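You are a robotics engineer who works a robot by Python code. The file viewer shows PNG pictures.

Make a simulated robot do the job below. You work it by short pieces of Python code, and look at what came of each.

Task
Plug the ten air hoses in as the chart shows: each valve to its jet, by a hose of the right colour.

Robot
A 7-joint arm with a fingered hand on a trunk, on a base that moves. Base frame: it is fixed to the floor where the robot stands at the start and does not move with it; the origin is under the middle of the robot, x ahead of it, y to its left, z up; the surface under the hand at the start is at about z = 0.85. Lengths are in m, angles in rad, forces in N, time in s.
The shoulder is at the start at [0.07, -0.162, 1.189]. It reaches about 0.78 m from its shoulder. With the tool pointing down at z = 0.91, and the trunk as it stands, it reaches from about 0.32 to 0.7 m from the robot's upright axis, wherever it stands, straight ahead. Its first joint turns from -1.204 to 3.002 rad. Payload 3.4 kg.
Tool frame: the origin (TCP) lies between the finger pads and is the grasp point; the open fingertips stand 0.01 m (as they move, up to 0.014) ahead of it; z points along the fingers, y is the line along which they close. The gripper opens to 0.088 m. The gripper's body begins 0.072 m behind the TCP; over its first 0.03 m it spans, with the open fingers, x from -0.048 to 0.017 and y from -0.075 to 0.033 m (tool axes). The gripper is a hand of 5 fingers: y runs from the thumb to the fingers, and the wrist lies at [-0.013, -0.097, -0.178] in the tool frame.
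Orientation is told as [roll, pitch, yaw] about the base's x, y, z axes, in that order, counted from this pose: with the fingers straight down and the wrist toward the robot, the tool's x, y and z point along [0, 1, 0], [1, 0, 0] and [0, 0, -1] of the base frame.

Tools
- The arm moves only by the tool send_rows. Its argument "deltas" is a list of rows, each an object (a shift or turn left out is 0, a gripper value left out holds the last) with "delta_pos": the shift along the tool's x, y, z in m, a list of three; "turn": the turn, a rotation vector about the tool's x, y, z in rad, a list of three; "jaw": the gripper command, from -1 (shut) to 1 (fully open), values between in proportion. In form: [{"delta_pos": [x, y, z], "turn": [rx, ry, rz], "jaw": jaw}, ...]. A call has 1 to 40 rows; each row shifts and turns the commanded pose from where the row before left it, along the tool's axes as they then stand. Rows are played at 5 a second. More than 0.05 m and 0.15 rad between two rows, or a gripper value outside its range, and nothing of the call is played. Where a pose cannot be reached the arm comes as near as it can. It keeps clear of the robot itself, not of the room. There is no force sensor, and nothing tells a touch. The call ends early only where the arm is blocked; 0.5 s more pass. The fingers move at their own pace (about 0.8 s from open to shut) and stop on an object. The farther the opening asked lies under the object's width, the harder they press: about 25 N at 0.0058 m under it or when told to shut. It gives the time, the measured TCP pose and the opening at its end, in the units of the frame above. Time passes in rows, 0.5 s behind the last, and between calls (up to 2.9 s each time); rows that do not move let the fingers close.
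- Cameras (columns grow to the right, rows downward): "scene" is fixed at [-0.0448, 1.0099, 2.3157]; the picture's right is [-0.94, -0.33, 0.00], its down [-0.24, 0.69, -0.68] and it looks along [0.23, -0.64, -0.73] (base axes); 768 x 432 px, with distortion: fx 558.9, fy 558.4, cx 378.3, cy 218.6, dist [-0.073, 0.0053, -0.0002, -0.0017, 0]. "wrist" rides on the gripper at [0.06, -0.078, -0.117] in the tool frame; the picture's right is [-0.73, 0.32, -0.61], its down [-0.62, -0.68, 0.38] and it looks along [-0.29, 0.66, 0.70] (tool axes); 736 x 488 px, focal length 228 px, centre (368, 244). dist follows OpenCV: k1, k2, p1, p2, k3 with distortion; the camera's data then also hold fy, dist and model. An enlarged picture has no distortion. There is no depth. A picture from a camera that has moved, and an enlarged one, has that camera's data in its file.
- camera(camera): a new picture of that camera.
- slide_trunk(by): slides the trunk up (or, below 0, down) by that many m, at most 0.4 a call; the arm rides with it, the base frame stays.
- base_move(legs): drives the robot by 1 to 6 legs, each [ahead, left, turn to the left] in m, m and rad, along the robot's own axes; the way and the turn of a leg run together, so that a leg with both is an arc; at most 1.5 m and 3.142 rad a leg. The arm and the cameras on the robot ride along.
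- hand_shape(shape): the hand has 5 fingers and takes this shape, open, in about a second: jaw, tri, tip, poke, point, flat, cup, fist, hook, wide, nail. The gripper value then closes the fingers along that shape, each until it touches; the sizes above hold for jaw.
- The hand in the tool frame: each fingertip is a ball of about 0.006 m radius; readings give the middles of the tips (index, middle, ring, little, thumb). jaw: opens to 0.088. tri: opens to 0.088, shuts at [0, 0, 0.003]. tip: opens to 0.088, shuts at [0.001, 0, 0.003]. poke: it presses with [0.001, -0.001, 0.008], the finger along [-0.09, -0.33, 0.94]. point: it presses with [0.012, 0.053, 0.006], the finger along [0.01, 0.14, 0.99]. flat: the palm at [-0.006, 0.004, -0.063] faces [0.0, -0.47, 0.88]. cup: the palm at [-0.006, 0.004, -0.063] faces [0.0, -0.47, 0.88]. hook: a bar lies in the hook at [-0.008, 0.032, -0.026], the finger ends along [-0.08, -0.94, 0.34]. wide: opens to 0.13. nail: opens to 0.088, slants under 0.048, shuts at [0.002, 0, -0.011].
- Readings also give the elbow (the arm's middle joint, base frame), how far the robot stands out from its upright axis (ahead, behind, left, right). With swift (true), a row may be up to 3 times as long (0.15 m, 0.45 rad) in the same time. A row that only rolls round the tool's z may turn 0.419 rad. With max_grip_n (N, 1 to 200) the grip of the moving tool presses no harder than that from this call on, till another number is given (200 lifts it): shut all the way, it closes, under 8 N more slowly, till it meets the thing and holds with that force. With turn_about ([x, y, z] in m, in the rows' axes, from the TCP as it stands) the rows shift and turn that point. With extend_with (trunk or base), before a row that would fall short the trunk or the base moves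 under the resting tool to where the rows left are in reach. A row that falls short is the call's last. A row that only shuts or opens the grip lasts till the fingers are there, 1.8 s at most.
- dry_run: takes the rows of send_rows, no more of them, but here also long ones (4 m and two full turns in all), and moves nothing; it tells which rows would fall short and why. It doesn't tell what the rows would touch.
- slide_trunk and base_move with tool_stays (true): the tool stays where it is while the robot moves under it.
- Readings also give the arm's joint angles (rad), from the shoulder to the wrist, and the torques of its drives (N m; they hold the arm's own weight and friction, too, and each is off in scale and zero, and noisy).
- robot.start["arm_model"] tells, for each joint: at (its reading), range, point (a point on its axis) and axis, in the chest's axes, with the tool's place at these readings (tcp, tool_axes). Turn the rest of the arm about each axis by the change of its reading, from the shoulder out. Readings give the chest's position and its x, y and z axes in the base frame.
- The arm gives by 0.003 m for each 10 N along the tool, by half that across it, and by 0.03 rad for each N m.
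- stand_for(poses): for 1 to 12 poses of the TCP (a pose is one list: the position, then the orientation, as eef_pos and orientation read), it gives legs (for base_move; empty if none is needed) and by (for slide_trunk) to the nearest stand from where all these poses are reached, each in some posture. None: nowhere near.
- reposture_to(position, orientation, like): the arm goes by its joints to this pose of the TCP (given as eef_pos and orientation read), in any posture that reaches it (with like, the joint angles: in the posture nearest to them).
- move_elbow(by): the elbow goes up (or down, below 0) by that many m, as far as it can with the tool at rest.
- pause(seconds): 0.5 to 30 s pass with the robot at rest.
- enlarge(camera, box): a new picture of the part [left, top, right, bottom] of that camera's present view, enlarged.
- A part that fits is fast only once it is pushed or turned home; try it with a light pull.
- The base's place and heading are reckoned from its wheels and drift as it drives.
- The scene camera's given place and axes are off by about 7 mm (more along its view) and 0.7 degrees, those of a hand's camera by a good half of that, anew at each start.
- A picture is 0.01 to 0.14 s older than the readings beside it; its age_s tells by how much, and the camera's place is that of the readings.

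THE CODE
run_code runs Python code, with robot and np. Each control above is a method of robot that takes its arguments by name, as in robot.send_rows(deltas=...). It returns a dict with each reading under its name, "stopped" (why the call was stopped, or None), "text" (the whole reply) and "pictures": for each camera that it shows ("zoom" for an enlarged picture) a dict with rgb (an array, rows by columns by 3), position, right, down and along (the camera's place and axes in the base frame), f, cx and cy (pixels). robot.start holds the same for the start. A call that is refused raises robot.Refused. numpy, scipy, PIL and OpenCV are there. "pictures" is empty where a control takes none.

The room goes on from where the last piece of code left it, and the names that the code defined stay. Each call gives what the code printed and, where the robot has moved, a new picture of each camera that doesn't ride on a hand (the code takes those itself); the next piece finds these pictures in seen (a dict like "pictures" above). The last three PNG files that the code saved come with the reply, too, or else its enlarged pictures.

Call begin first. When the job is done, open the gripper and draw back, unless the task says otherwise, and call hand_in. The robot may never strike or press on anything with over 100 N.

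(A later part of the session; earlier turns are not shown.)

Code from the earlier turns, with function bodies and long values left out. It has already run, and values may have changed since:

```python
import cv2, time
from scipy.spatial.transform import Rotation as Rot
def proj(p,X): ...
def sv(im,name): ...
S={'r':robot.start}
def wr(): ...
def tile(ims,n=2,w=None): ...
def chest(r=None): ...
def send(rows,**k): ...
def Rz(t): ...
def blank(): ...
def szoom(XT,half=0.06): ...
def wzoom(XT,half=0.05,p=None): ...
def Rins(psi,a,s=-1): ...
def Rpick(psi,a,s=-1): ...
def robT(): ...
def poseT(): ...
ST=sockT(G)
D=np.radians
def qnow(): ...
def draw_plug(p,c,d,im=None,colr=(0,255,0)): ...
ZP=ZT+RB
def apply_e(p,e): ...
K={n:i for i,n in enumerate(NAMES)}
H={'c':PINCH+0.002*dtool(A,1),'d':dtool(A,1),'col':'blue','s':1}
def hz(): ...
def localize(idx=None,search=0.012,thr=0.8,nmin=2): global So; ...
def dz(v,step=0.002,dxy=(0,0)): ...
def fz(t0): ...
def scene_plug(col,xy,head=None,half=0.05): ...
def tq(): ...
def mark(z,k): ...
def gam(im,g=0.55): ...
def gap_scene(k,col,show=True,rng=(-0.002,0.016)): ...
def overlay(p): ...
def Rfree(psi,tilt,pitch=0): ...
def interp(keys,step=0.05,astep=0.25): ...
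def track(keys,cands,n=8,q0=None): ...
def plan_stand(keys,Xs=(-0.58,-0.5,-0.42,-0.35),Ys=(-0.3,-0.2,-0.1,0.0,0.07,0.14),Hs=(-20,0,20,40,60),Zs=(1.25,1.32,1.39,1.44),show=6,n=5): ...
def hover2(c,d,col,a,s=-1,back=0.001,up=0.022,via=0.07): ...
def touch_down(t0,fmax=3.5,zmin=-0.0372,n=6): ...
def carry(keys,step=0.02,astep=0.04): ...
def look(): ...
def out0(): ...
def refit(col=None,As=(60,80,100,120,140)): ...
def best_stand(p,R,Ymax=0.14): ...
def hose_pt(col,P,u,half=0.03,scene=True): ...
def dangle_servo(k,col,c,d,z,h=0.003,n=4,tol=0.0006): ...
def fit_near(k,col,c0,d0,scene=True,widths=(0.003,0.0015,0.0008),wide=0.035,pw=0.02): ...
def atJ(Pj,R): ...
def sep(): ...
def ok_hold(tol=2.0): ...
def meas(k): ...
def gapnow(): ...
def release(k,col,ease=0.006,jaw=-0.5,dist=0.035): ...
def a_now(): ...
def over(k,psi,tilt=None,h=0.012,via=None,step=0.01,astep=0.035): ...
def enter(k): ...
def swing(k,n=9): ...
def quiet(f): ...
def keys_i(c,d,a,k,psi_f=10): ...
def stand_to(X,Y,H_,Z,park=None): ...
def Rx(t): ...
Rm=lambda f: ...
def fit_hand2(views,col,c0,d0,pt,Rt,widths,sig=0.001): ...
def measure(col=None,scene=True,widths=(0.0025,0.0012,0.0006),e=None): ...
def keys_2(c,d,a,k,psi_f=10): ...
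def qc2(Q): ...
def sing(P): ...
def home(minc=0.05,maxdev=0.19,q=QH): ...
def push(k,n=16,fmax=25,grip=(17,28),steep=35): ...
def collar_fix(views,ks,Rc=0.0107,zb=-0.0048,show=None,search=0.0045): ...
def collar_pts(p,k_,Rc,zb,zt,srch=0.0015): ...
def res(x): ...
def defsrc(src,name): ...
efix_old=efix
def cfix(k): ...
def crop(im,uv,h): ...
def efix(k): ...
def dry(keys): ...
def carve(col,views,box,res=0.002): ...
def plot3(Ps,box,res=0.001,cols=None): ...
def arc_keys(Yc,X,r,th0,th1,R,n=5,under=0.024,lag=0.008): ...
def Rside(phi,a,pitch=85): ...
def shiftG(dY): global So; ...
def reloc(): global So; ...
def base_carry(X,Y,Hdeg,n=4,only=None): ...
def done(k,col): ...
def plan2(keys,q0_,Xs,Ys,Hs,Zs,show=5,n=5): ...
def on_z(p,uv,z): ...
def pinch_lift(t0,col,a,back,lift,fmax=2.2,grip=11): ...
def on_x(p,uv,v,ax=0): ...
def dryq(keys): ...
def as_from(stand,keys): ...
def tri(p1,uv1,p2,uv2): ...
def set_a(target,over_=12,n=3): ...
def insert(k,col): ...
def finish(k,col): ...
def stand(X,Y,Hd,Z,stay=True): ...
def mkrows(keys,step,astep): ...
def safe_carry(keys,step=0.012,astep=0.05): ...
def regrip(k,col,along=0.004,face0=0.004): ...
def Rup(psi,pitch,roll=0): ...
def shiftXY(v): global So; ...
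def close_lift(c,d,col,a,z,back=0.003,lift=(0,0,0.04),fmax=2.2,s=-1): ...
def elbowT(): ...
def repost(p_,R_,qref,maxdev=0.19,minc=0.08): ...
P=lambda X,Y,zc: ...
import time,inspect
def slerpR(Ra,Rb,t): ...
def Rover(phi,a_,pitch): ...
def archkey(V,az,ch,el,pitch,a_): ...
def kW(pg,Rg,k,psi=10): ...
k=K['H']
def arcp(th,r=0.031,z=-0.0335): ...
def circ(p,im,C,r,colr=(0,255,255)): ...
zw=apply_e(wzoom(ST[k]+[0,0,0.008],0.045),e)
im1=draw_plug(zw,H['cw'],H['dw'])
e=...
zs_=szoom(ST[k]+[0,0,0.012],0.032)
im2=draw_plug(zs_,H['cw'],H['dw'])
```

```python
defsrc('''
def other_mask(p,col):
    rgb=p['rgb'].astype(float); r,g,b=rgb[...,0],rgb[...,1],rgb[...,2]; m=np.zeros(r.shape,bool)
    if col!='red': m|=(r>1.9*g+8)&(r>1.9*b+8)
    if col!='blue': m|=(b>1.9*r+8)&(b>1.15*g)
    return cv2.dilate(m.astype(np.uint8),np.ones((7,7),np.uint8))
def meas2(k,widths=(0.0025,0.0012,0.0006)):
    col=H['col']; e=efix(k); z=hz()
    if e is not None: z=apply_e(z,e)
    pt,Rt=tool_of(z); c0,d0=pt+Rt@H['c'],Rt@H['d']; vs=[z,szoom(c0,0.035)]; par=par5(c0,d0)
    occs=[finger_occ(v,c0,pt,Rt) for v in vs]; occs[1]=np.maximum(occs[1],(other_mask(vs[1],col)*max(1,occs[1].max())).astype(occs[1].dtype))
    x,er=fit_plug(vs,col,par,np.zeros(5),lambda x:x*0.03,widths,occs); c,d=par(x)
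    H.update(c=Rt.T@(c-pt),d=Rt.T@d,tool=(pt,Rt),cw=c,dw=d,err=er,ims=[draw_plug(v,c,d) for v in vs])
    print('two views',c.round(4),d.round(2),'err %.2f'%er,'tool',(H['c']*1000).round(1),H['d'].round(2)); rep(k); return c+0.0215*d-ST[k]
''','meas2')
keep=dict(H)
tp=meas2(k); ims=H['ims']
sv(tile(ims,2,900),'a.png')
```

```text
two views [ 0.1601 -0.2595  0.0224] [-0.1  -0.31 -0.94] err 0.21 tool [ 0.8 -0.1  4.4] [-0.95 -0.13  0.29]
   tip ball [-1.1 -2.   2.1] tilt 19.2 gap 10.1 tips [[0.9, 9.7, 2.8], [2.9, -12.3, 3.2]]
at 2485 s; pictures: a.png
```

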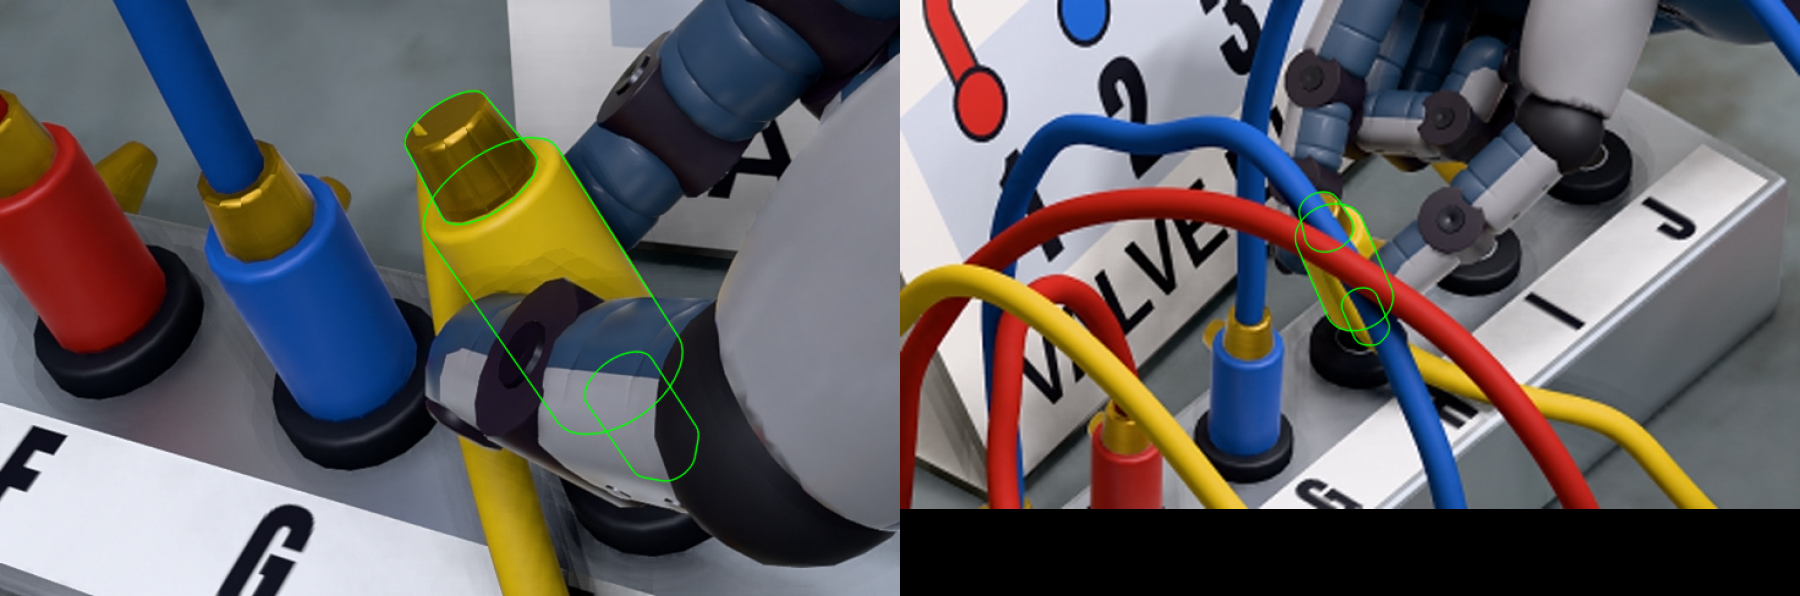

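```python
defsrc('''
def meas(k):
    if sep()<0.017: raise RuntimeError('plug lost')
    if S.get('m2'): return meas2(k)
    e=efix(k); measure(e=e,scene=not S.get('noscene')); rep(k); return H['cw']+0.0215*H['dw']-ST[k]
''','meas')
src=inspect.getsource(push).replace("measure(e=efix(k),scene=not S.get('noscene'))","meas(k)"); defsrc(src,'push')
S['m2']=True; S['h0']=0.0045
dz(0.003); meas(k)
try:
    tp=enter(k); print(out0())
    if np.linalg.norm(tp[:2])<0.0025 and tp[2]<0.0022: swing(k,n=4)
except Exception as e: print('ERR',e)
print(out0())
sv(tile(H['ims'],2,900),'a.png')
```

```text
two views [ 0.1595 -0.262   0.0222] [-0.05 -0.54 -0.84] err 0.16 tool [-1.2 -0.4  4.5] [-0.99 -0.1   0.05]
   tip ball [-0.6 -9.4  4.2] tilt 32.9 gap 11.3 tips [[4.8, 9.3, 3.7], [1.8, -12.1, 3.5]]
two views [ 0.1611 -0.2525  0.0238] [-0.02 -0.56 -0.83] err 0.20 tool [-1.  -0.2  4.7] [-1.   -0.07  0.03]
   tip ball [ 1.8 -0.3  6. ] tilt 33.9 gap 13.0 tips [[-0.5, 9.9, 3.6], [1.6, -12.5, 3.1]]
two views [ 0.1594 -0.2525  0.0219] [-0.03 -0.55 -0.83] err 0.11 tool [-1.4 -0.1  4.8] [-1.   -0.07  0.03]
   tip ball [-0.1 -0.2  4. ] tilt 33.6 gap 11.1 tips [[-0.5, 9.9, 3.6], [1.6, -12.5, 3.1]]
two views [ 0.1596 -0.2513  0.0188] [-0.01 -0.55 -0.83] err 0.21 tool [-0.7 -0.1  4.8] [-1.   -0.05  0.03]
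   tip ball [0.4 1.  0.9] tilt 33.4 gap 7.9 tips [[-0.5, 9.9, 3.6], [1.6, -12.5, 3.1]]
fz 0.4
two views [ 0.1598 -0.2511  0.0181] [ 0.01 -0.55 -0.83] err 0.22 tool [-0.6 -0.1  4.8] [-1.   -0.04  0.03]
   tip ball [0.9 1.2 0.2] tilt 33.5 gap 7.3 tips [[-0.5, 9.9, 3.6], [1.2, -12.3, 2.9]]
fz 1.9
two views [ 0.1605 -0.253   0.0134] [ 0.29 -0.6  -0.75] err 0.13 tool [-4.7  2.3  5.5] [-0.97  0.24 -0.08]
   tip ball [ 7.9 -1.7 -2.6] tilt 41.8 gap 3.7 tips [[5.1, 9.7, 3.3], [2.2, -12.1, 2.8]]
fz 2.1
(np.float64(0.0), np.float64(3.3))
(np.float64(0.0), np.float64(3.3))
at 2496 s; pictures: scene, a.png
```

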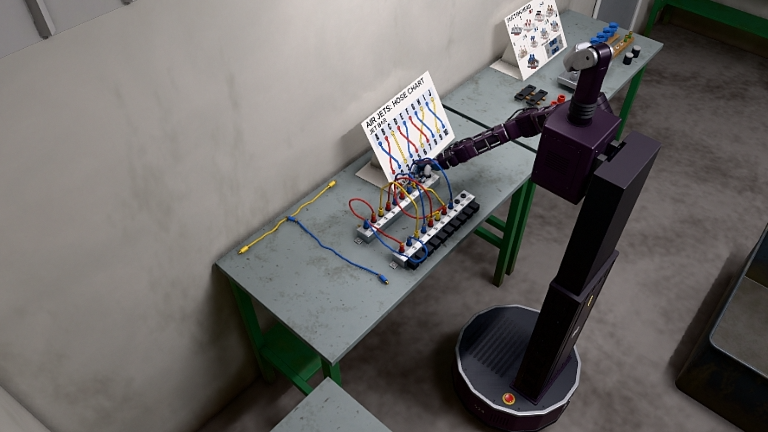

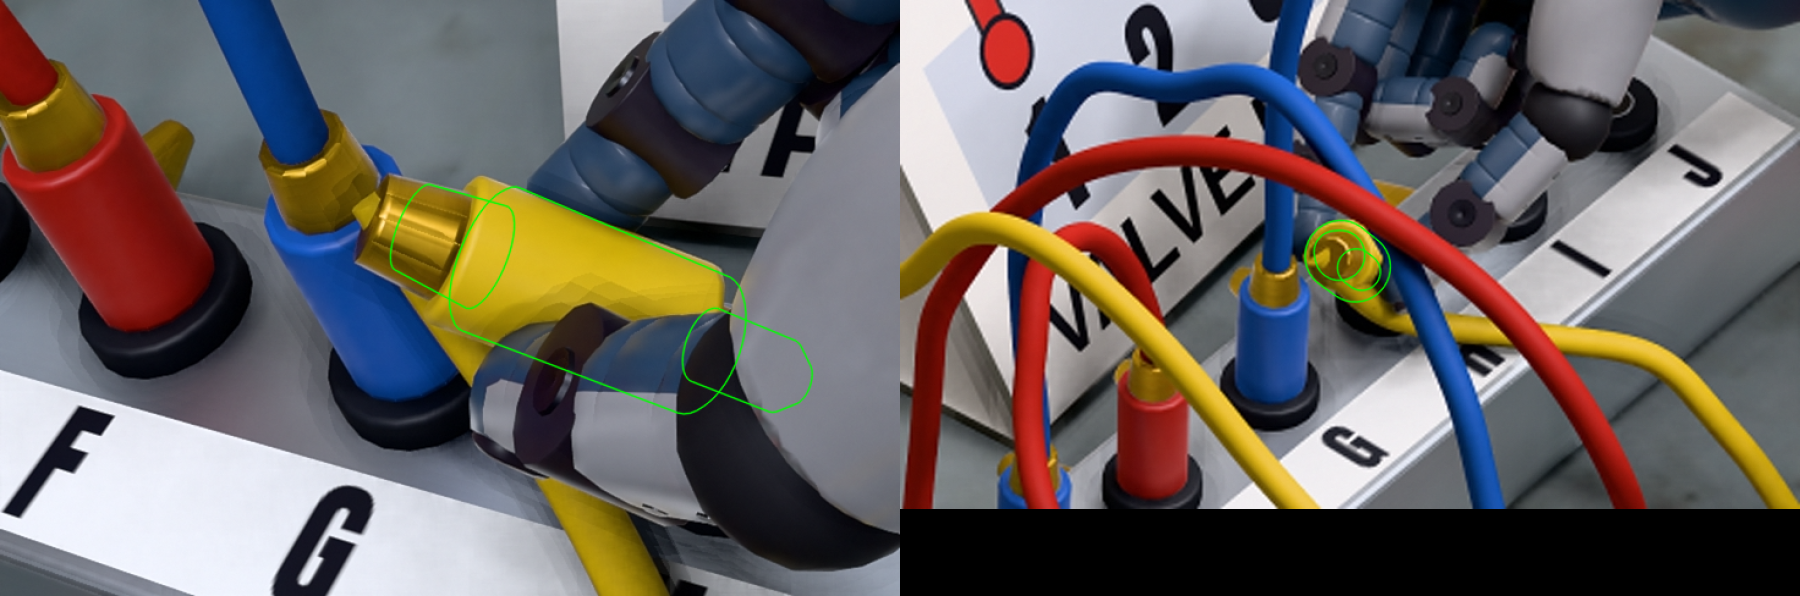

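```python
import inspect
blank()
```

```text
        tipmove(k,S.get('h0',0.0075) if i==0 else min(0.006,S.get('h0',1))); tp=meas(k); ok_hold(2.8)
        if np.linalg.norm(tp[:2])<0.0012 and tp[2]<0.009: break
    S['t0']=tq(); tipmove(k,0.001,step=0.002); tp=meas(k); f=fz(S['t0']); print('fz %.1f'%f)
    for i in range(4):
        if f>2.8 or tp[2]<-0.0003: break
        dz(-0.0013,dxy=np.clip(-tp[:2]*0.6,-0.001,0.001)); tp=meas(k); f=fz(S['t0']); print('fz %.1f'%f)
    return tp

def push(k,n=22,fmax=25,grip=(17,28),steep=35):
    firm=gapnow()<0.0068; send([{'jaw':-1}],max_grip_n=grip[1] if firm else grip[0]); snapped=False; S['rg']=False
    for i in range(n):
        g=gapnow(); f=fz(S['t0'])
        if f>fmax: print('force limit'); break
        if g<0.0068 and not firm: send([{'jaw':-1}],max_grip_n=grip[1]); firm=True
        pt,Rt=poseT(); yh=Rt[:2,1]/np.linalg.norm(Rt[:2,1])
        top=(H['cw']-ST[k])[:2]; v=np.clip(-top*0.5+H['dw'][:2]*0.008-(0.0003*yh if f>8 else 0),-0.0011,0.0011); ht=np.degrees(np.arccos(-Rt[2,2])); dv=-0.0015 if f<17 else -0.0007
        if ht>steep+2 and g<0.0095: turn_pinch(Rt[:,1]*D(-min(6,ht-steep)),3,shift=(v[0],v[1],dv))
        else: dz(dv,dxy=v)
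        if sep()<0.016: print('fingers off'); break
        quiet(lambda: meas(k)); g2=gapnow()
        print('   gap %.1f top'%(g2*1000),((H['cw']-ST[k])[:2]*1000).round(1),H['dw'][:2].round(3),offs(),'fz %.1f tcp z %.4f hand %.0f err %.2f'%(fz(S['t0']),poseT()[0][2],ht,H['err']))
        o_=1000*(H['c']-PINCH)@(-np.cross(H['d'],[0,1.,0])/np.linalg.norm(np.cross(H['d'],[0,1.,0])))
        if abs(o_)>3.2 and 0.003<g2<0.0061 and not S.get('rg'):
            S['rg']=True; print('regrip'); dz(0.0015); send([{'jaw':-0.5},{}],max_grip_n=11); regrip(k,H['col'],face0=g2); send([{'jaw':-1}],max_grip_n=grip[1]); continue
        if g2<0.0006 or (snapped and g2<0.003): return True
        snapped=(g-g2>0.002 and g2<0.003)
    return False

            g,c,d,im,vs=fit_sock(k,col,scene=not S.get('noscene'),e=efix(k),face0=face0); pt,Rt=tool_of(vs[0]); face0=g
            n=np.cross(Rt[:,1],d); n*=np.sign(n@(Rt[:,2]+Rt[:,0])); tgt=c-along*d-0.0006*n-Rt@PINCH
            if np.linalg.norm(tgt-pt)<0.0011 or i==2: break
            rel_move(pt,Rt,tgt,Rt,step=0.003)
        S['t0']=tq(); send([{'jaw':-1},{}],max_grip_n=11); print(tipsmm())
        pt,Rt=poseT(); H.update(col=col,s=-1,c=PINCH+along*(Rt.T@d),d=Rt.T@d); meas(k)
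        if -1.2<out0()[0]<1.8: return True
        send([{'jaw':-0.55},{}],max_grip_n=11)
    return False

at 2496 s; pictures: n.png
```

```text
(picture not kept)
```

```python
pt,Rt=poseT(); print(pt,Rt.round(2),sep())
w=wr(); z=hz(); s=szoom(ST[k]+[0,0,0.02],0.06); s2=szoom(np.array([0.08,-0.3,0.0]),0.25)
sv(tile([w['rgb'],z['rgb'],s['rgb'],s2['rgb']],2,800),'a.png')
```

```text
[ 0.158  -0.2521  0.0197] [[-0.05  1.   -0.07]
 [ 0.57  0.09  0.82]
 [ 0.82 -0.   -0.57]] 0.021997727155322205
at 2496 s; pictures: a.png
```

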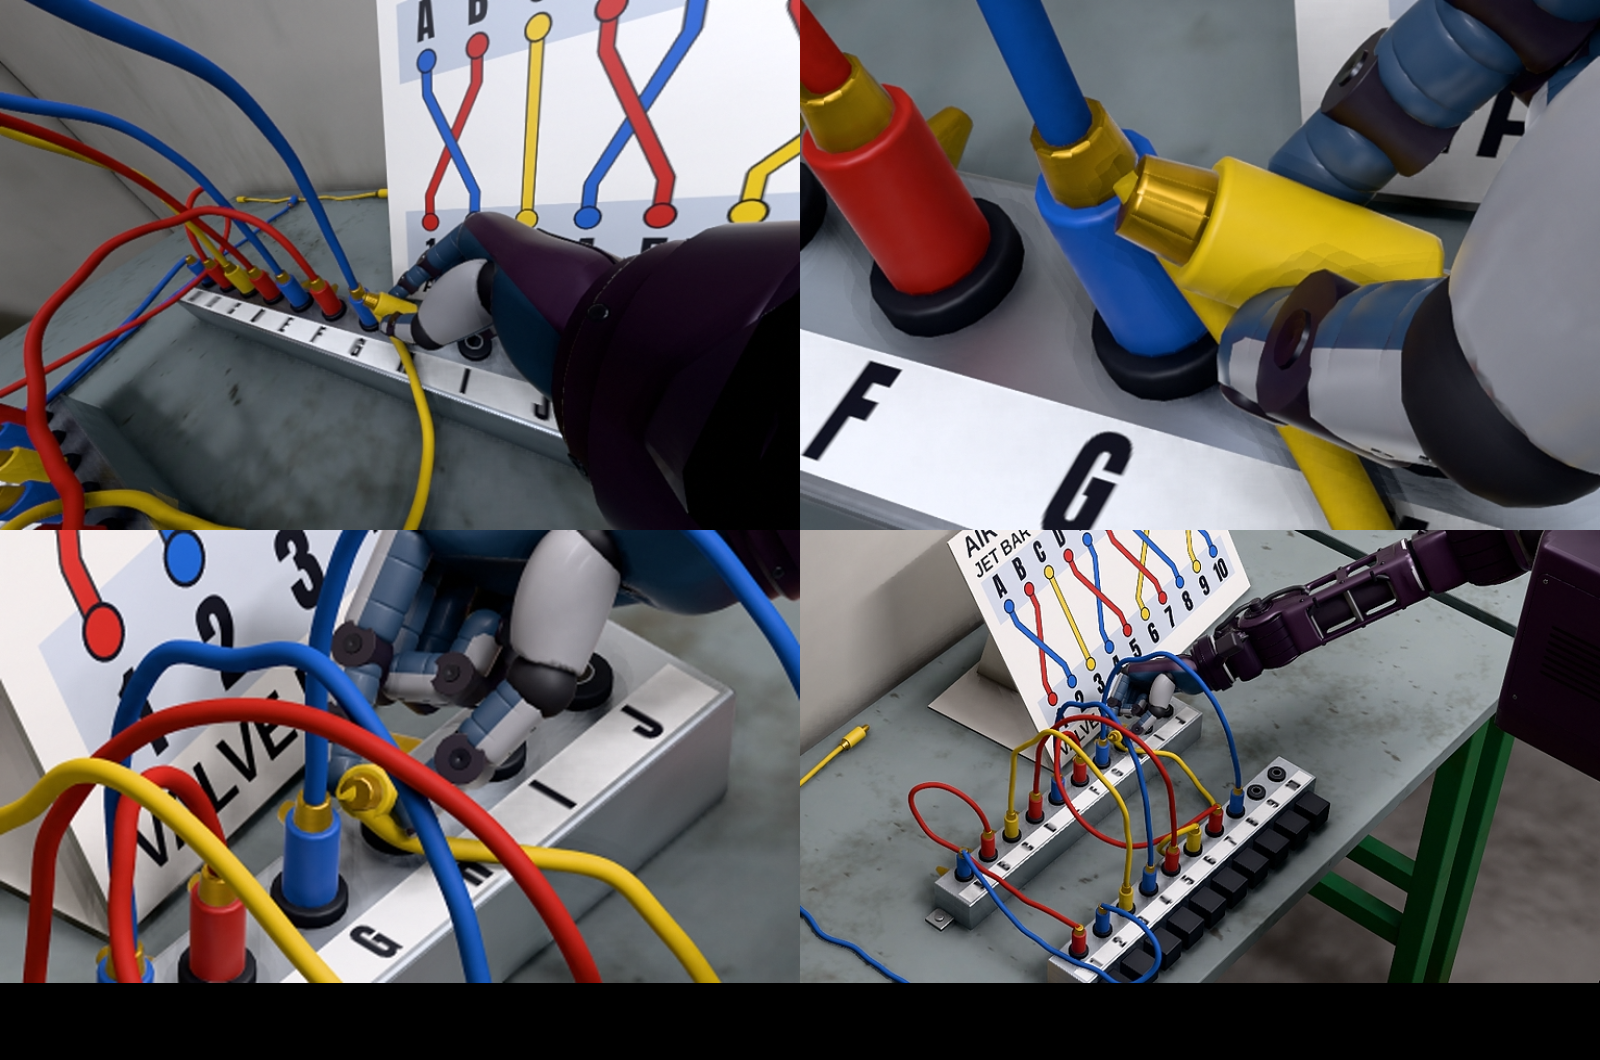

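```python
print(robT(),chest(),qnow().round(2),elbowT())
blank()
```

```text
[-0.3877 -0.307  -0.0028] (array([-0.1958, -0.2622,  1.3484]), array([[ 0.9067,  0.4218,  0.0002],
       [-0.4218,  0.9067, -0.0012],
       [-0.0007,  0.001 ,  1.    ]])) [ 0.83  0.37 -1.52  1.03 -0.2   0.12  2.35] [-0.098 -0.549  0.257]
at 2496 s; pictures: n.png
```

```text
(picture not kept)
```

```python
pt,Rt=poseT()
keys=[(pt+[0,-0.004,0.02],None),([0.155,-0.31,0.06],None),([0.14,-0.42,0.06],Rins(D(-10),D(45))),([0.12,-0.50,0.045],Rins(D(-25),D(35)))]
if dry(keys):
    carry(keys,step=0.01,astep=0.04)
print(sep(),qnow().round(2))
pt,Rt=poseT()
w=wr(); z=hz(); s=szoom(pt,0.08); s2=szoom(np.array([0.08,-0.35,0.0]),0.2)
sv(tile([w['rgb'],z['rgb'],s['rgb'],s2['rgb']],2,800),'a.png')
```

```text
4 rows every row is in reach
fingertips at the last pose, as now be
0.022808989455914086 [ 0.98  0.99 -1.77  1.72 -0.1  -0.56  2.47]
at 2503 s; pictures: scene, a.png
```

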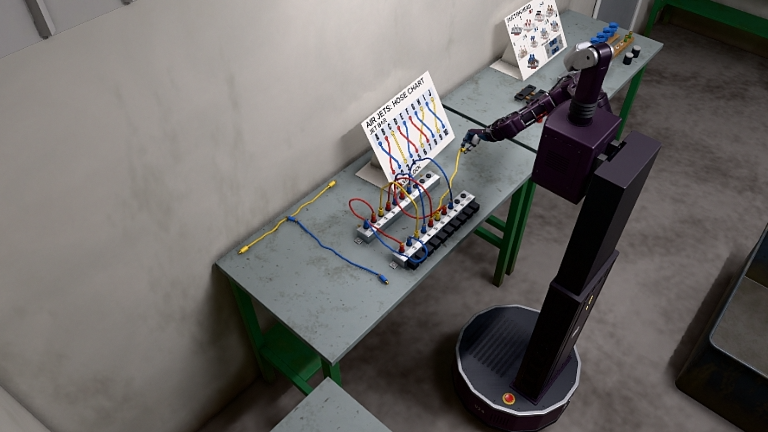

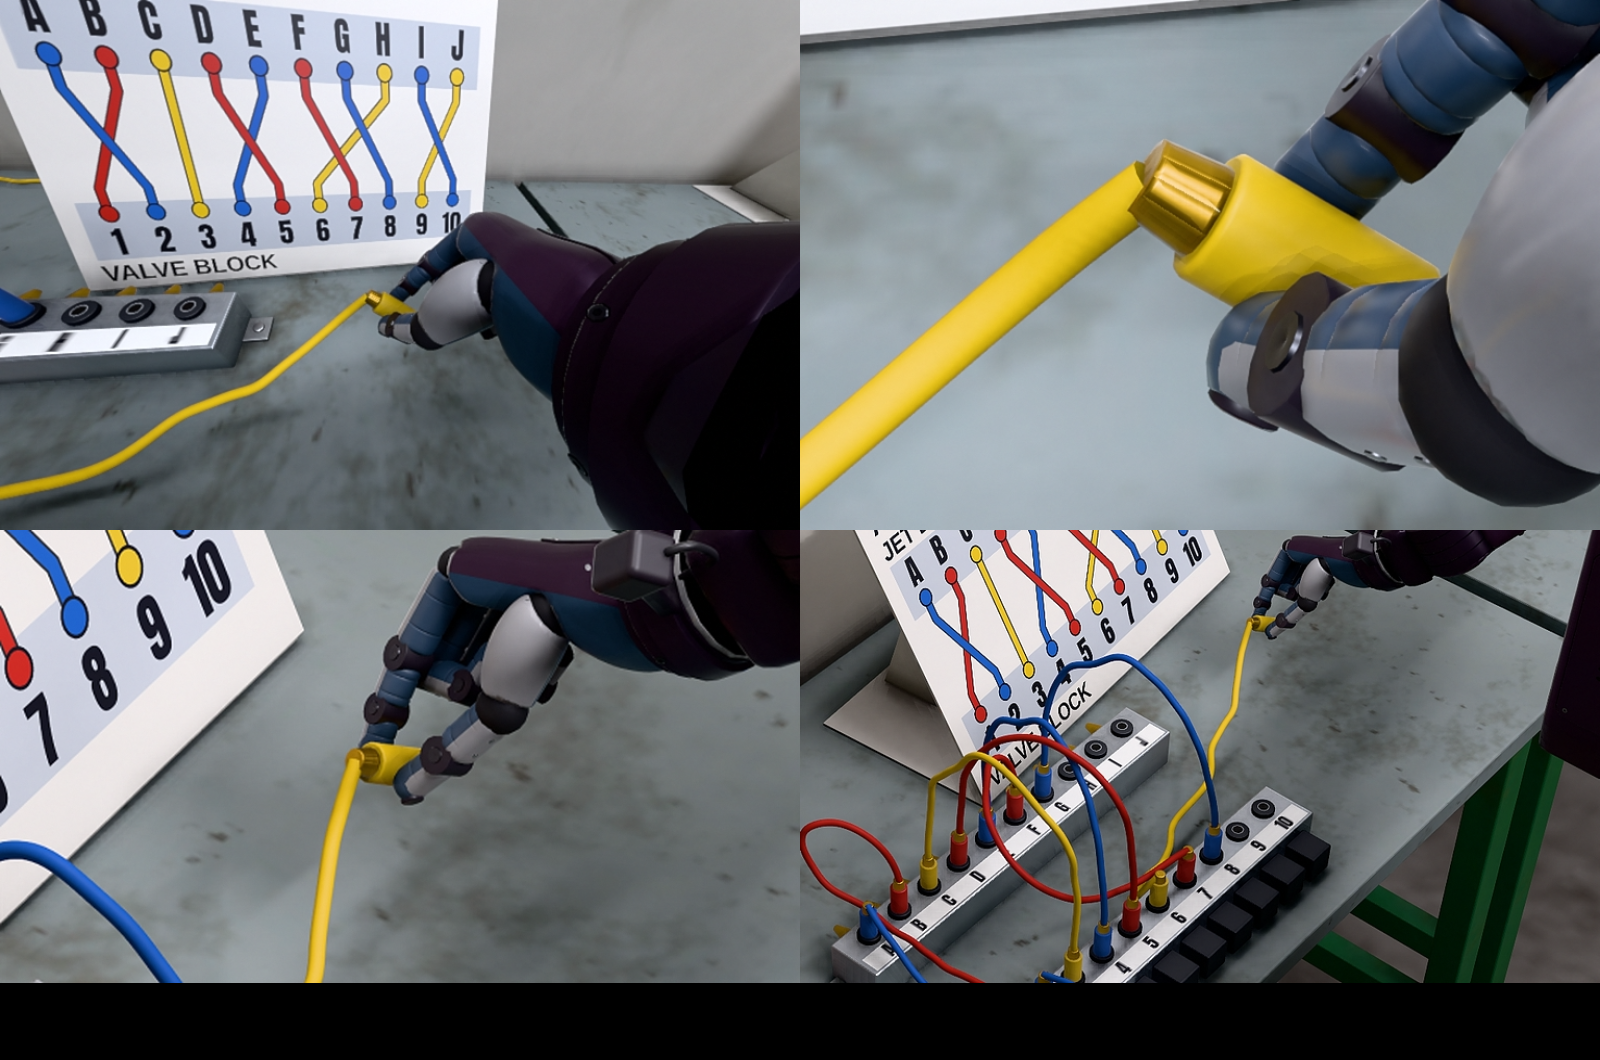

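```python
refit(As=(80,95,110,125)); print(a_now(),out0())
keys=[([0.12,-0.52,-0.03],Rpick(D(-10),D(50))),([0.11,-0.54,0.0],Rins(D(-40),D(45))),([0.11,-0.54,0.0],Rins(D(-75),D(50))),([0.12,-0.42,0.03],Rins(D(-60),D(52))),([0.15,-0.32,0.05],Rins(D(-40),D(52))),(ST[k]+[0,0,0.035],Rins(D(-25),D(52))),(ST[k]+[0,0,0.01],Rins(D(-25),D(33)))]
c_,Q_=plan2(keys,qnow(),(-0.55,-0.5,-0.45,-0.39),(-0.42,-0.36,-0.31,-0.25),(-15,0,15),(1.3,1.35,1.4,1.44),show=8)
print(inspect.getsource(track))
sv(tile(H['ims'],2,700),'a.png')
```

```text
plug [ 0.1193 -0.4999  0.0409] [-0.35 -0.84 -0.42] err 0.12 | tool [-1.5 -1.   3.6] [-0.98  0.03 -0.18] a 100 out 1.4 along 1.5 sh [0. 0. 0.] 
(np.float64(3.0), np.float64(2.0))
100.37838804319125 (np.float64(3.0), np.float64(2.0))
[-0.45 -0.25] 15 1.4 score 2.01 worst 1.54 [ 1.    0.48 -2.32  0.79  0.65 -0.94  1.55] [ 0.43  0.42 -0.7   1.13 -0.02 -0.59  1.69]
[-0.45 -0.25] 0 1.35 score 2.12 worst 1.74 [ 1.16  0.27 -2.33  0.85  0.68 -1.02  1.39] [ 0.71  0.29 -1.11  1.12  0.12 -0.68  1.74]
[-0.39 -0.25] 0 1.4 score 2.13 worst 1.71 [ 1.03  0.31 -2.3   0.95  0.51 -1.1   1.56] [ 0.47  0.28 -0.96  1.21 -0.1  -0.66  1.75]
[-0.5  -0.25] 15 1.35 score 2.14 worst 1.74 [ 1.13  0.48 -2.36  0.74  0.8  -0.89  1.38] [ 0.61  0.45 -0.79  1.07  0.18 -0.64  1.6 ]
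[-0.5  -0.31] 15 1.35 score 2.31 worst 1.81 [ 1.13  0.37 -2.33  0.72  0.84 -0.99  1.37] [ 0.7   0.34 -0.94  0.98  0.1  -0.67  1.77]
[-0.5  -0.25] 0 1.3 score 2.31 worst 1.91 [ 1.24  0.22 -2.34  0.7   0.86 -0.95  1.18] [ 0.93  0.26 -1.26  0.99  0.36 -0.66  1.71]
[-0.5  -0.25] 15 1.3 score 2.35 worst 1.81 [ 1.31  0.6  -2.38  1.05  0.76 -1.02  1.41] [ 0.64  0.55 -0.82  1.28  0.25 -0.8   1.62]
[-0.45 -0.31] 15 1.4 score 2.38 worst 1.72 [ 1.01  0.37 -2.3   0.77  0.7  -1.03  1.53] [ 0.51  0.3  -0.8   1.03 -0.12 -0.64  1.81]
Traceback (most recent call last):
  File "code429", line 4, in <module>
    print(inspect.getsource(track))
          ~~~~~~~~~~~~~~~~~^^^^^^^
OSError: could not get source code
at 2503 s; pictures: 5599_zoom.png, 5600_zoom.png
```

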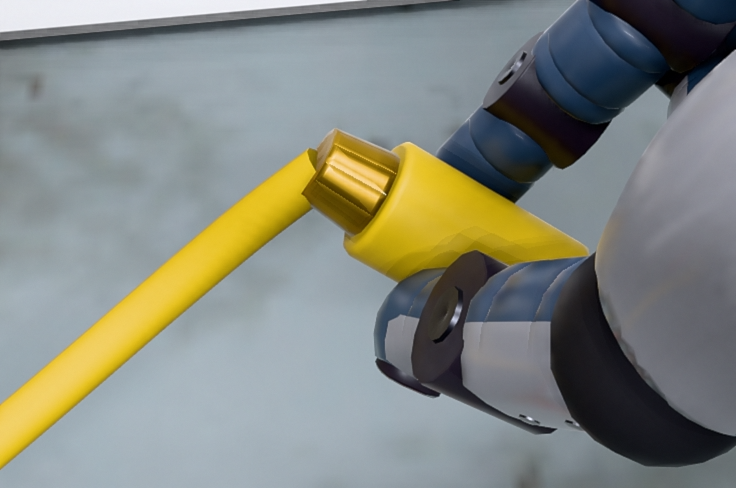

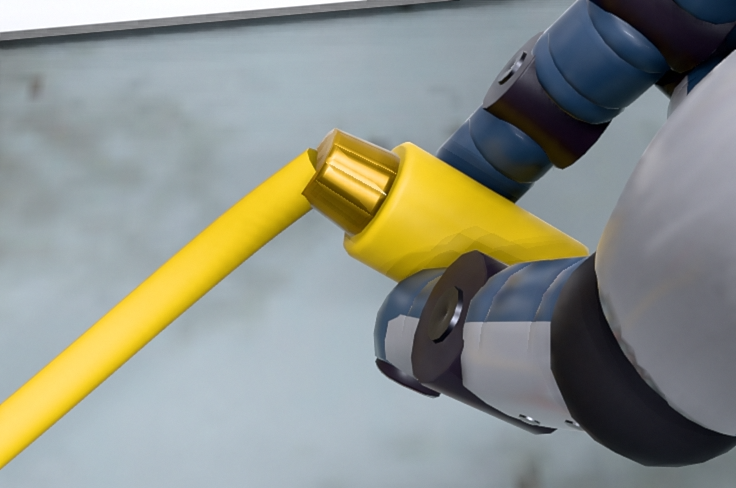

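```python
Rl=Rins(D(-30),D(12)); pl=np.array([0.115,-0.515,ZP])-Rl@H['c']
keys=[(pl+[0,0,0.03],Rl),(pl+[0,0,0.008],Rl)]
if dry(keys):
    carry(keys,step=0.008,astep=0.04); look(); t0=tq()
    for i in range(8):
        pt,Rt=poseT(); c=pt+Rt@H['c']; f=fz(t0); print('c z %.4f fz %.1f'%(c[2],f))
        if c[2]<ZP+0.0012 or f>3.5: break
        dz(-0.0015)
    send([{'jaw':-0.4},{}],max_grip_n=11); dz(0.03,step=0.006)
pt,Rt=poseT(); print(qnow().round(2))
w=wr(); z=hz(); s=szoom(pt,0.08); s2=szoom(np.array([0.08,-0.35,0.0]),0.2)
sv(tile([w['rgb'],z['rgb'],s['rgb'],s2['rgb']],2,800),'a.png')
```

```text
3 rows every row is in reach
fingertips at the last pose, as now be
plug [ 0.1146 -0.514  -0.0301] [-0.47 -0.88 -0.04] err 0.13 | tool [-0.7 -2.1  2.3] [-0.99  0.03 -0.17] a 100 out -0.1 along 0.9 sh [0. 0. 0.] 
c z -0.0295 fz -0.0
c z -0.0293 fz -0.5
c z -0.0328 fz -0.5
c z -0.0336 fz -0.3
c z -0.0364 fz 1.6
c z -0.0374 fz 3.9
[ 1.1   0.78 -1.95  1.61  0.26 -0.92  2.19]
at 2513 s; pictures: scene, a.png
```

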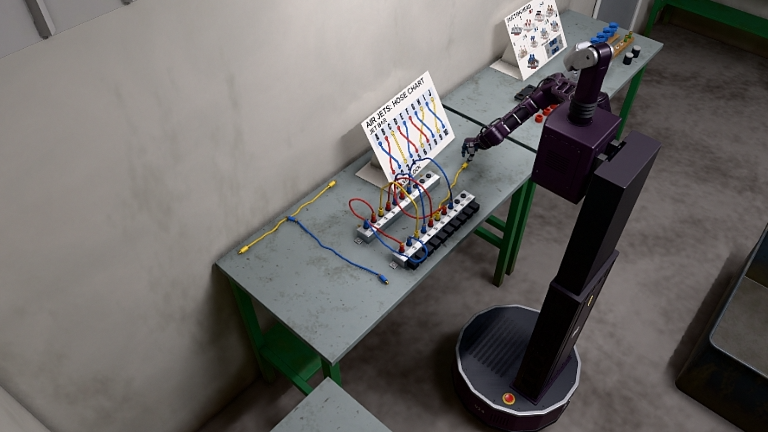

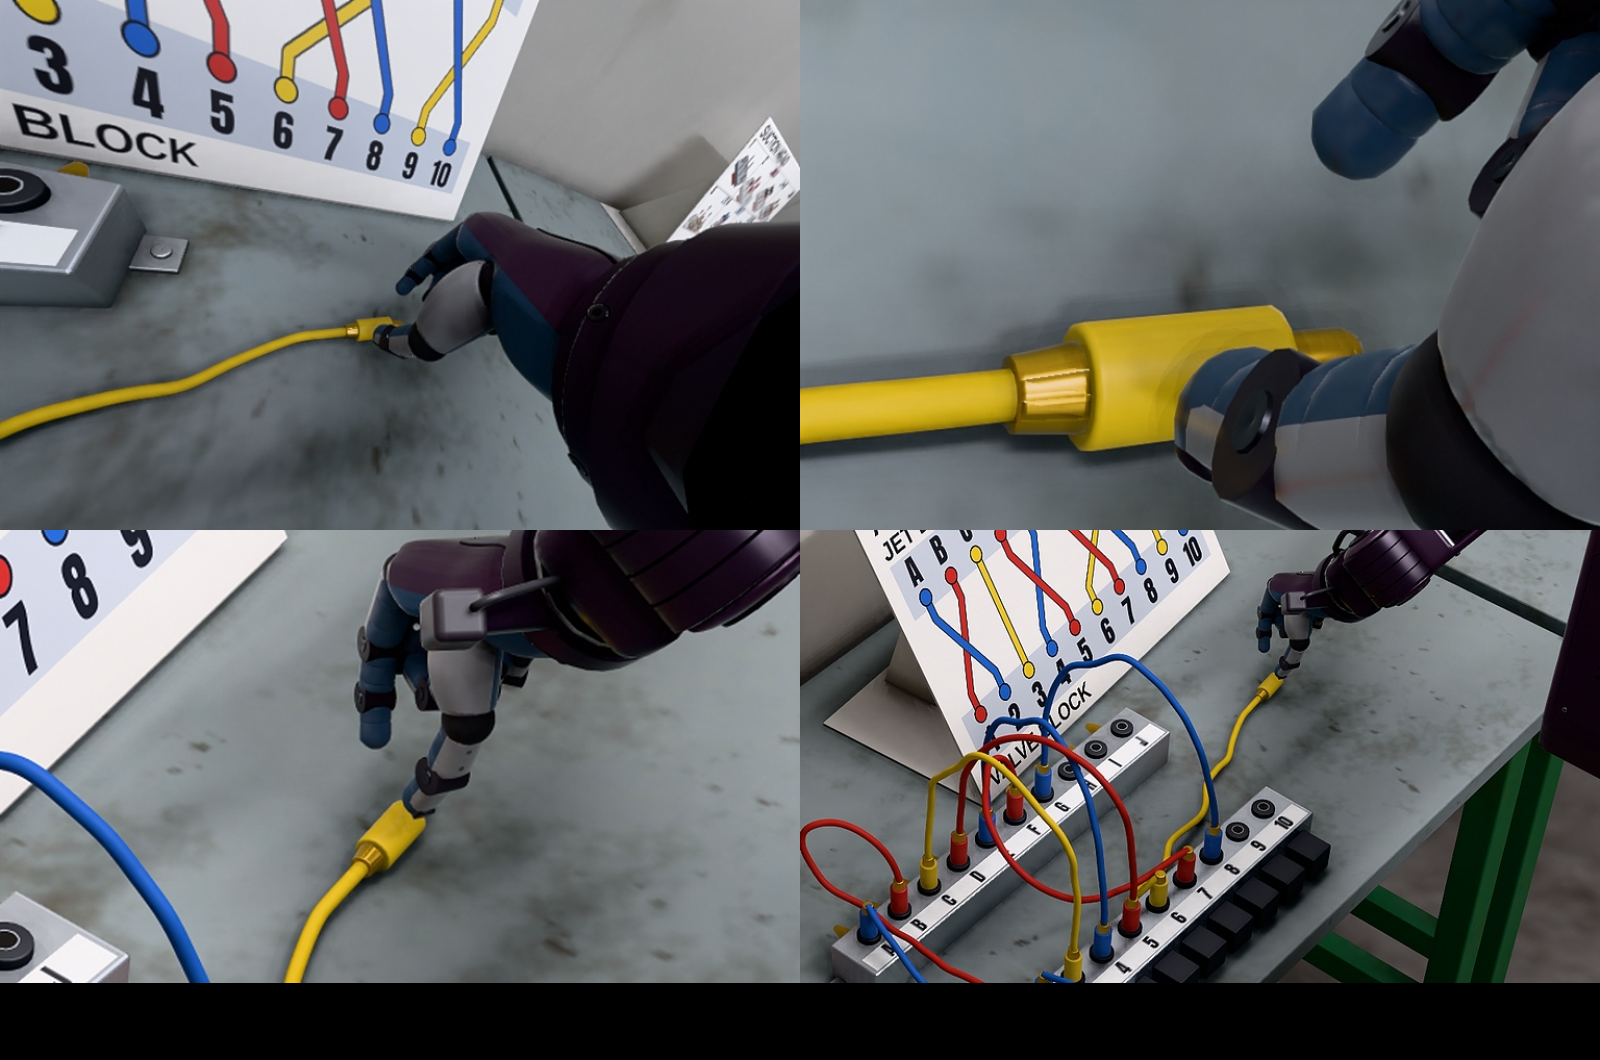

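```python
dz(0.04,step=0.01)
stand(-0.43,-0.26,5,1.39)
p=localize(search=0.015)
c,d,hs=scene_plug('yellow',(0.113,-0.513),D(-108))
c,d,z=hover2(c,d,'yellow',D(56),back=0.001)
sv(tile([draw_plug(z,c,d),wr()['rgb']],2,700),'a.png')
```

```text
base [-0.4314 -0.2574  0.0892] None
chest 1.391 [ 1.11  0.9  -1.95  1.44  0.33 -0.7   2.13] [ 0.118 -0.516  0.035]
too few 1
scene plug [ 0.112  -0.5097 -0.0381] [ 0.109 -0.994  0.   ] 0.2
plug [ 0.1134 -0.509  -0.0381] [ 0.111 -0.994  0.   ] 0.11 q [ 1.04  0.58 -2.11  1.21  0.21 -0.99  1.46]
at 2522 s; pictures: scene, a.png
```

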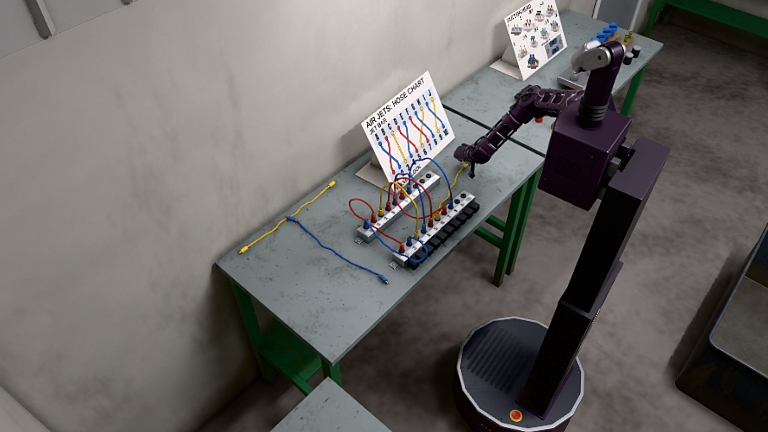

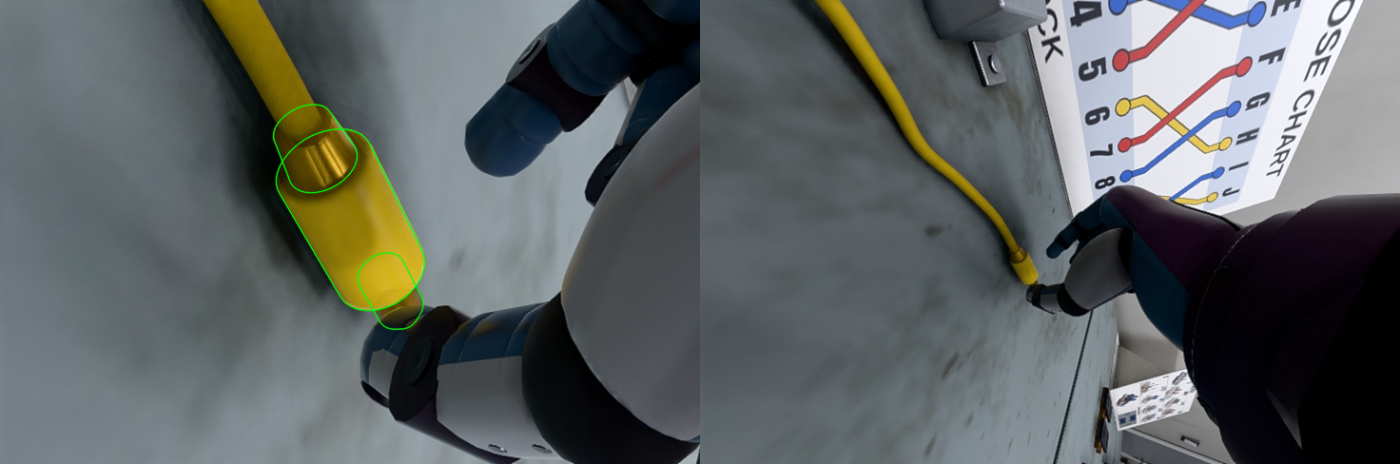

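```python
close_lift(c,d,'yellow',D(56),z,back=0.002,lift=(0,0.003,0.03))
send([{'jaw':-1}],max_grip_n=15)
keys=[([0.115,-0.525,0.005],Rins(D(0),D(5)))]
if dry(keys): carry(keys,step=0.008,astep=0.04)
look(); print(out0(),a_now())
pt,Rt=poseT(); print(qnow().round(2))
w=wr(); z=hz(); s=szoom(pt,0.08); s2=szoom(np.array([0.08,-0.35,0.0]),0.2)
sv(tile([w['rgb'],z['rgb'],s['rgb'],s2['rgb']],2,800),'a.png')
```

```text
z -0.0329 fz 0.1
 z -0.0337 fz 0.4
 z -0.0363 fz 2.1
 z -0.0365 fz 3.8
[[-0.2, 12.4, 4.4], [-7.2, -2.7, -39.7], [0.6, -12.7, 3.2]]
plug [ 0.1113 -0.507  -0.0068] [ 0.12 -0.99  0.07] err 0.12 | tool [-1.7 -1.6  3.7] [-0.87  0.02  0.49] a 60 out 0.1 along 2.3 sh [0. 0. 0.] 
(np.float64(1.6), np.float64(4.5))
2 rows every row is in reach
fingertips at the last pose, as now be
plug [ 0.1147 -0.5252  0.0008] [ 0.01 -0.91 -0.42] err 0.11 | tool [-1.2 -1.5  3. ] [-0.94  0.01  0.34] a 70 out -0.0 along 1.5 sh [0. 0. 0.] 
(np.float64(1.6), np.float64(3.3)) 70.1685984942747
[ 1.06  0.87 -1.96  1.22  0.33 -0.29  1.62]
at 2534 s; pictures: scene, a.png
```

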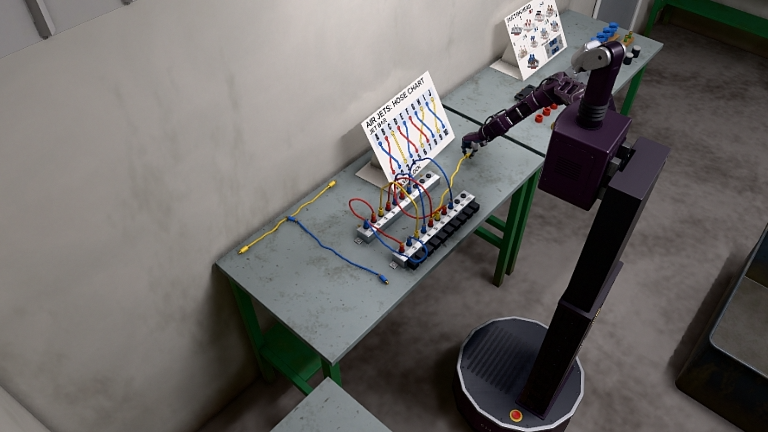

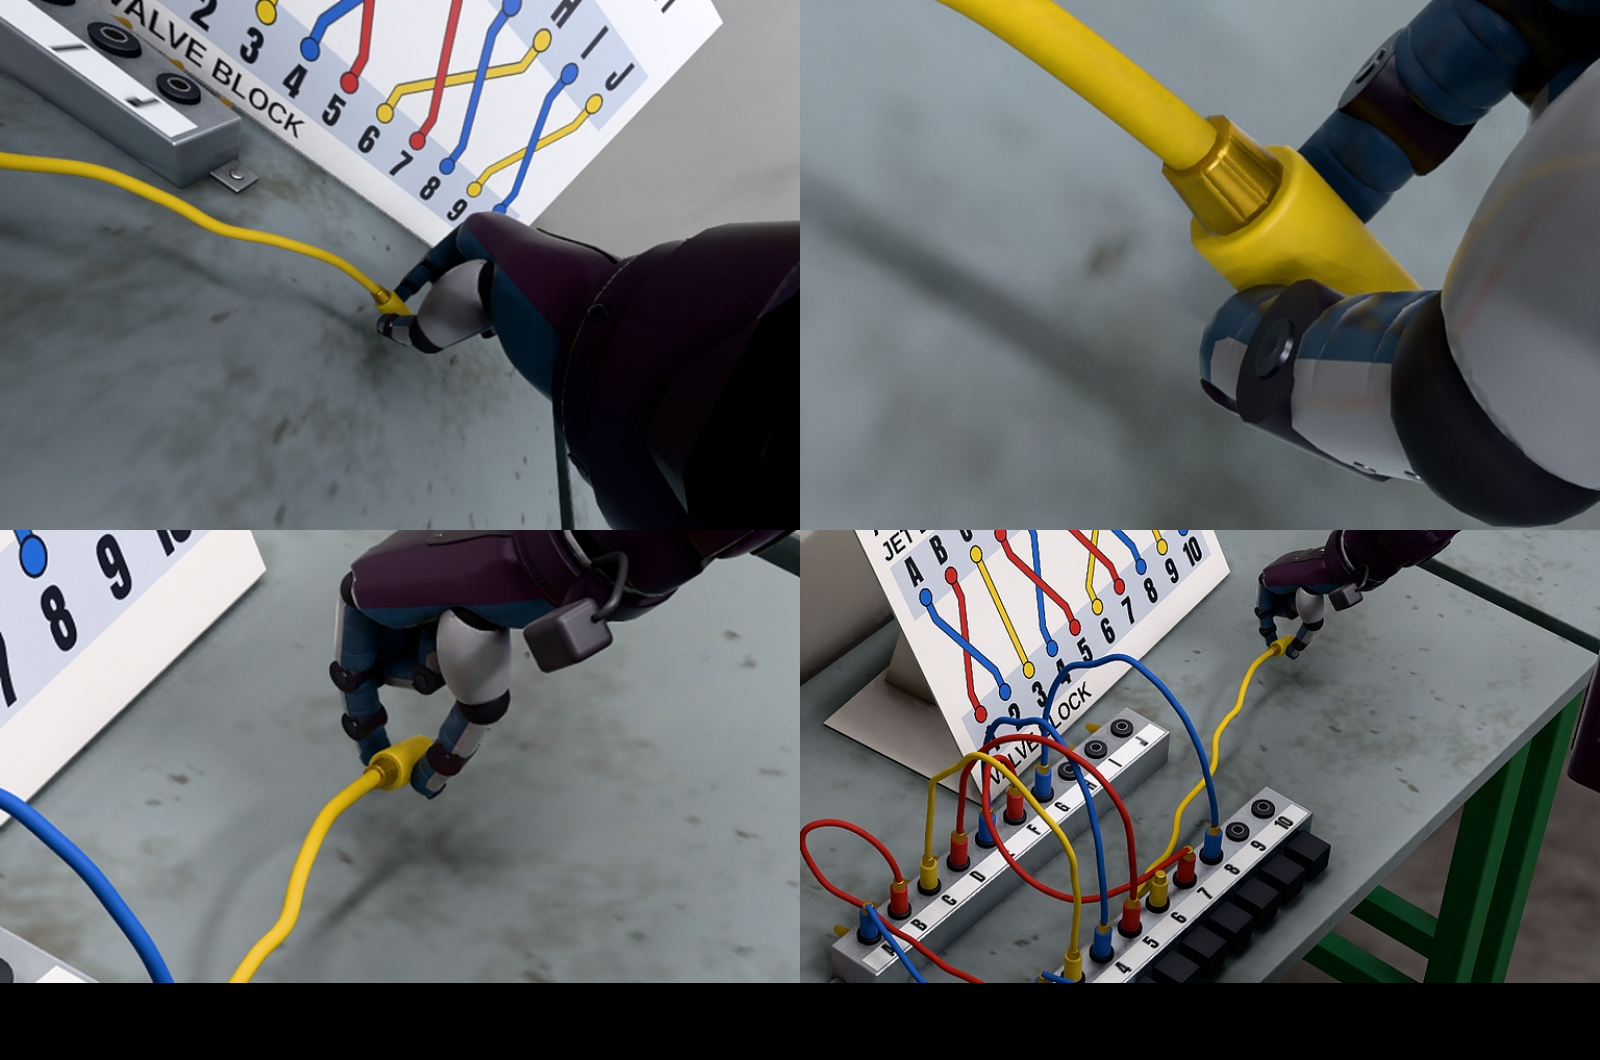

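```python
def Rroll(phi,a_,roll,pitch):
    "plug heading phi; roll 0 = as picked, 90 = thumb below; pitch 90 = level"
    Rl=Rpick(D(90),D(a_))   # nose along +X
    return Rz(D(phi))@Rot.from_rotvec([0,D(90-pitch),0]).as_matrix()@Rx(D(roll))@Rl
print(np.abs(Rroll(-60,52,90,40)-Rover(-60,52,40)).max(), np.abs(Rroll(-60,52,-90,40)-Rover(-60,52,40)).max())
sg=1 if np.abs(Rroll(-60,52,90,40)-Rover(-60,52,40)).max()<1e-6 else -1
keysH=[([0.135,-0.53,0.04],Rroll(-72,52,0,95)),([0.145,-0.53,0.10],Rroll(-68,52,45*sg,92)),([0.15,-0.52,0.15],Rover(-65,52,85)),([0.16,-0.47,0.15],Rover(-60,52,50)),([0.17,-0.36,0.12],Rover(-48,52,15)),(ST[k]+[0,0,0.04],Rover(-38,52,0)),(ST[k]+[0,0,0.01],Rins(D(-38),D(40)))]
c_,Q_=plan2(keysH,qnow(),(-0.6,-0.55,-0.5,-0.43),(-0.42,-0.36,-0.31,-0.26),(-15,5,20),(1.25,1.3,1.35,1.39,1.44),show=8)
print(Q_.round(2)[::3])
dry(keysH); blank()
```

```text
2.220446049250313e-16 1.3648746621574825
[-0.43 -0.26] -15 1.3 score 1.93 worst 1.32 [ 1.41  0.36 -2.16  1.42  0.32 -1.    1.03] [ 0.72  0.02 -1.19  1.18 -0.07 -0.88  1.97]
[-0.55 -0.26] 5 1.25 score 2.01 worst 1.44 [ 1.58  0.57 -2.36  1.16  0.61 -0.75  0.97] [ 0.88  0.23 -0.92  0.97  0.13 -0.8   1.82]
[-0.55 -0.36] 5 1.25 score 2.80 worst 1.89 [ 1.54  0.38 -2.26  1.15  0.67 -0.93  0.97] [ 0.99 -0.08 -0.97  0.61  0.01 -0.75  1.95]
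[-0.5  -0.26] 5 1.3 score 2.96 worst 2.23 [ 1.46  0.66 -2.28  1.34  0.37 -0.89  1.13] [ 0.67  0.24 -0.82  1.14 -0.06 -0.82  1.86]
[-0.6  -0.26] 20 1.25 score 2.98 worst 2.22 [ 1.59  0.8  -2.45  1.04  0.68 -0.62  0.96] [ 0.83  0.44 -0.69  0.9   0.18 -0.73  1.72]
[-0.6  -0.31] 20 1.25 score 3.03 worst 2.21 [ 1.59  0.72 -2.42  1.07  0.7  -0.72  0.98] [ 0.88  0.31 -0.67  0.78  0.07 -0.74  1.76]
[-0.5  -0.31] 5 1.3 score 3.44 worst 2.53 [ 1.45  0.56 -2.25  1.35  0.41 -0.99  1.13] [ 0.72  0.13 -0.88  1.03 -0.12 -0.84  1.95]
[-0.55 -0.31] 5 1.3 score 3.44 worst 2.61 [ 1.43  0.42 -2.3   1.02  0.57 -0.79  1.03] [ 0.94 -0.02 -0.98  0.51 -0.02 -0.57  1.97]
[[ 1.41  0.36 -2.16  1.42  0.32 -1.    1.03]
 [ 1.05  0.63 -1.71  1.58 -0.55 -0.97  1.39]
 [ 0.68  0.56 -1.27  1.4  -1.37 -0.96  2.02]
 [ 0.5   0.34 -0.91  1.31 -1.68 -0.95  2.4 ]
 [ 0.38  0.15 -0.65  1.58 -0.93 -0.74  1.86]
 [ 0.54  0.12 -0.88  1.51 -0.33 -0.86  1.88]
 [ 0.72  0.02 -1.19  1.18 -0.07 -0.88  1.97]]
14 rows every row is in reach
fingertips at the last pose, as now be
at 2534 s; pictures: scene, n.png
```

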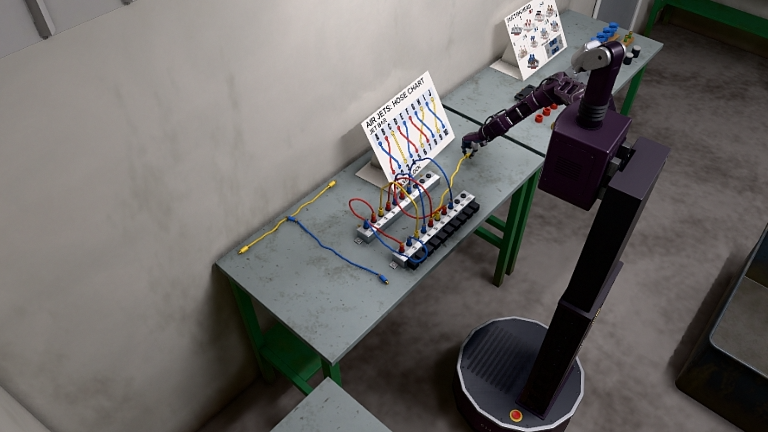

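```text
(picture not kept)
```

```python
stand(-0.44,-0.26,-12,1.31)
safe_carry(keysH[:3],step=0.01,astep=0.04)
print(sep(),qnow().round(2)); refit(As=(40,55,70,85)); print(a_now())
pt,Rt=poseT()
w=wr(); z=hz(); s=szoom(pt,0.1); s2=szoom(np.array([0.08,-0.35,0.05]),0.2)
sv(tile([w['rgb'],H['ims'][0],s['rgb'],s2['rgb']],2,800),'a.png')
```

```text
base [-0.4381 -0.2611 -0.2218] None
chest 1.311 [ 1.48  0.47 -2.39  1.24  0.75 -0.26  1.5 ] [ 0.114 -0.533  0.007]
0.022483104767802867 [ 0.71  0.41 -1.34  1.08 -1.57 -1.3   2.51]
plug [ 0.1532 -0.5213  0.1476] [ 0.18 -0.98 -0.06] err 0.17 | tool [-1.8 -0.5  3.5] [-0.92  0.03  0.4 ] a 66 out 0.1 along 2.3 sh [0. 0. 0.] 
(np.float64(0.6), np.float64(2.9))
66.3169320179633
at 2553 s; pictures: scene, a.png
```

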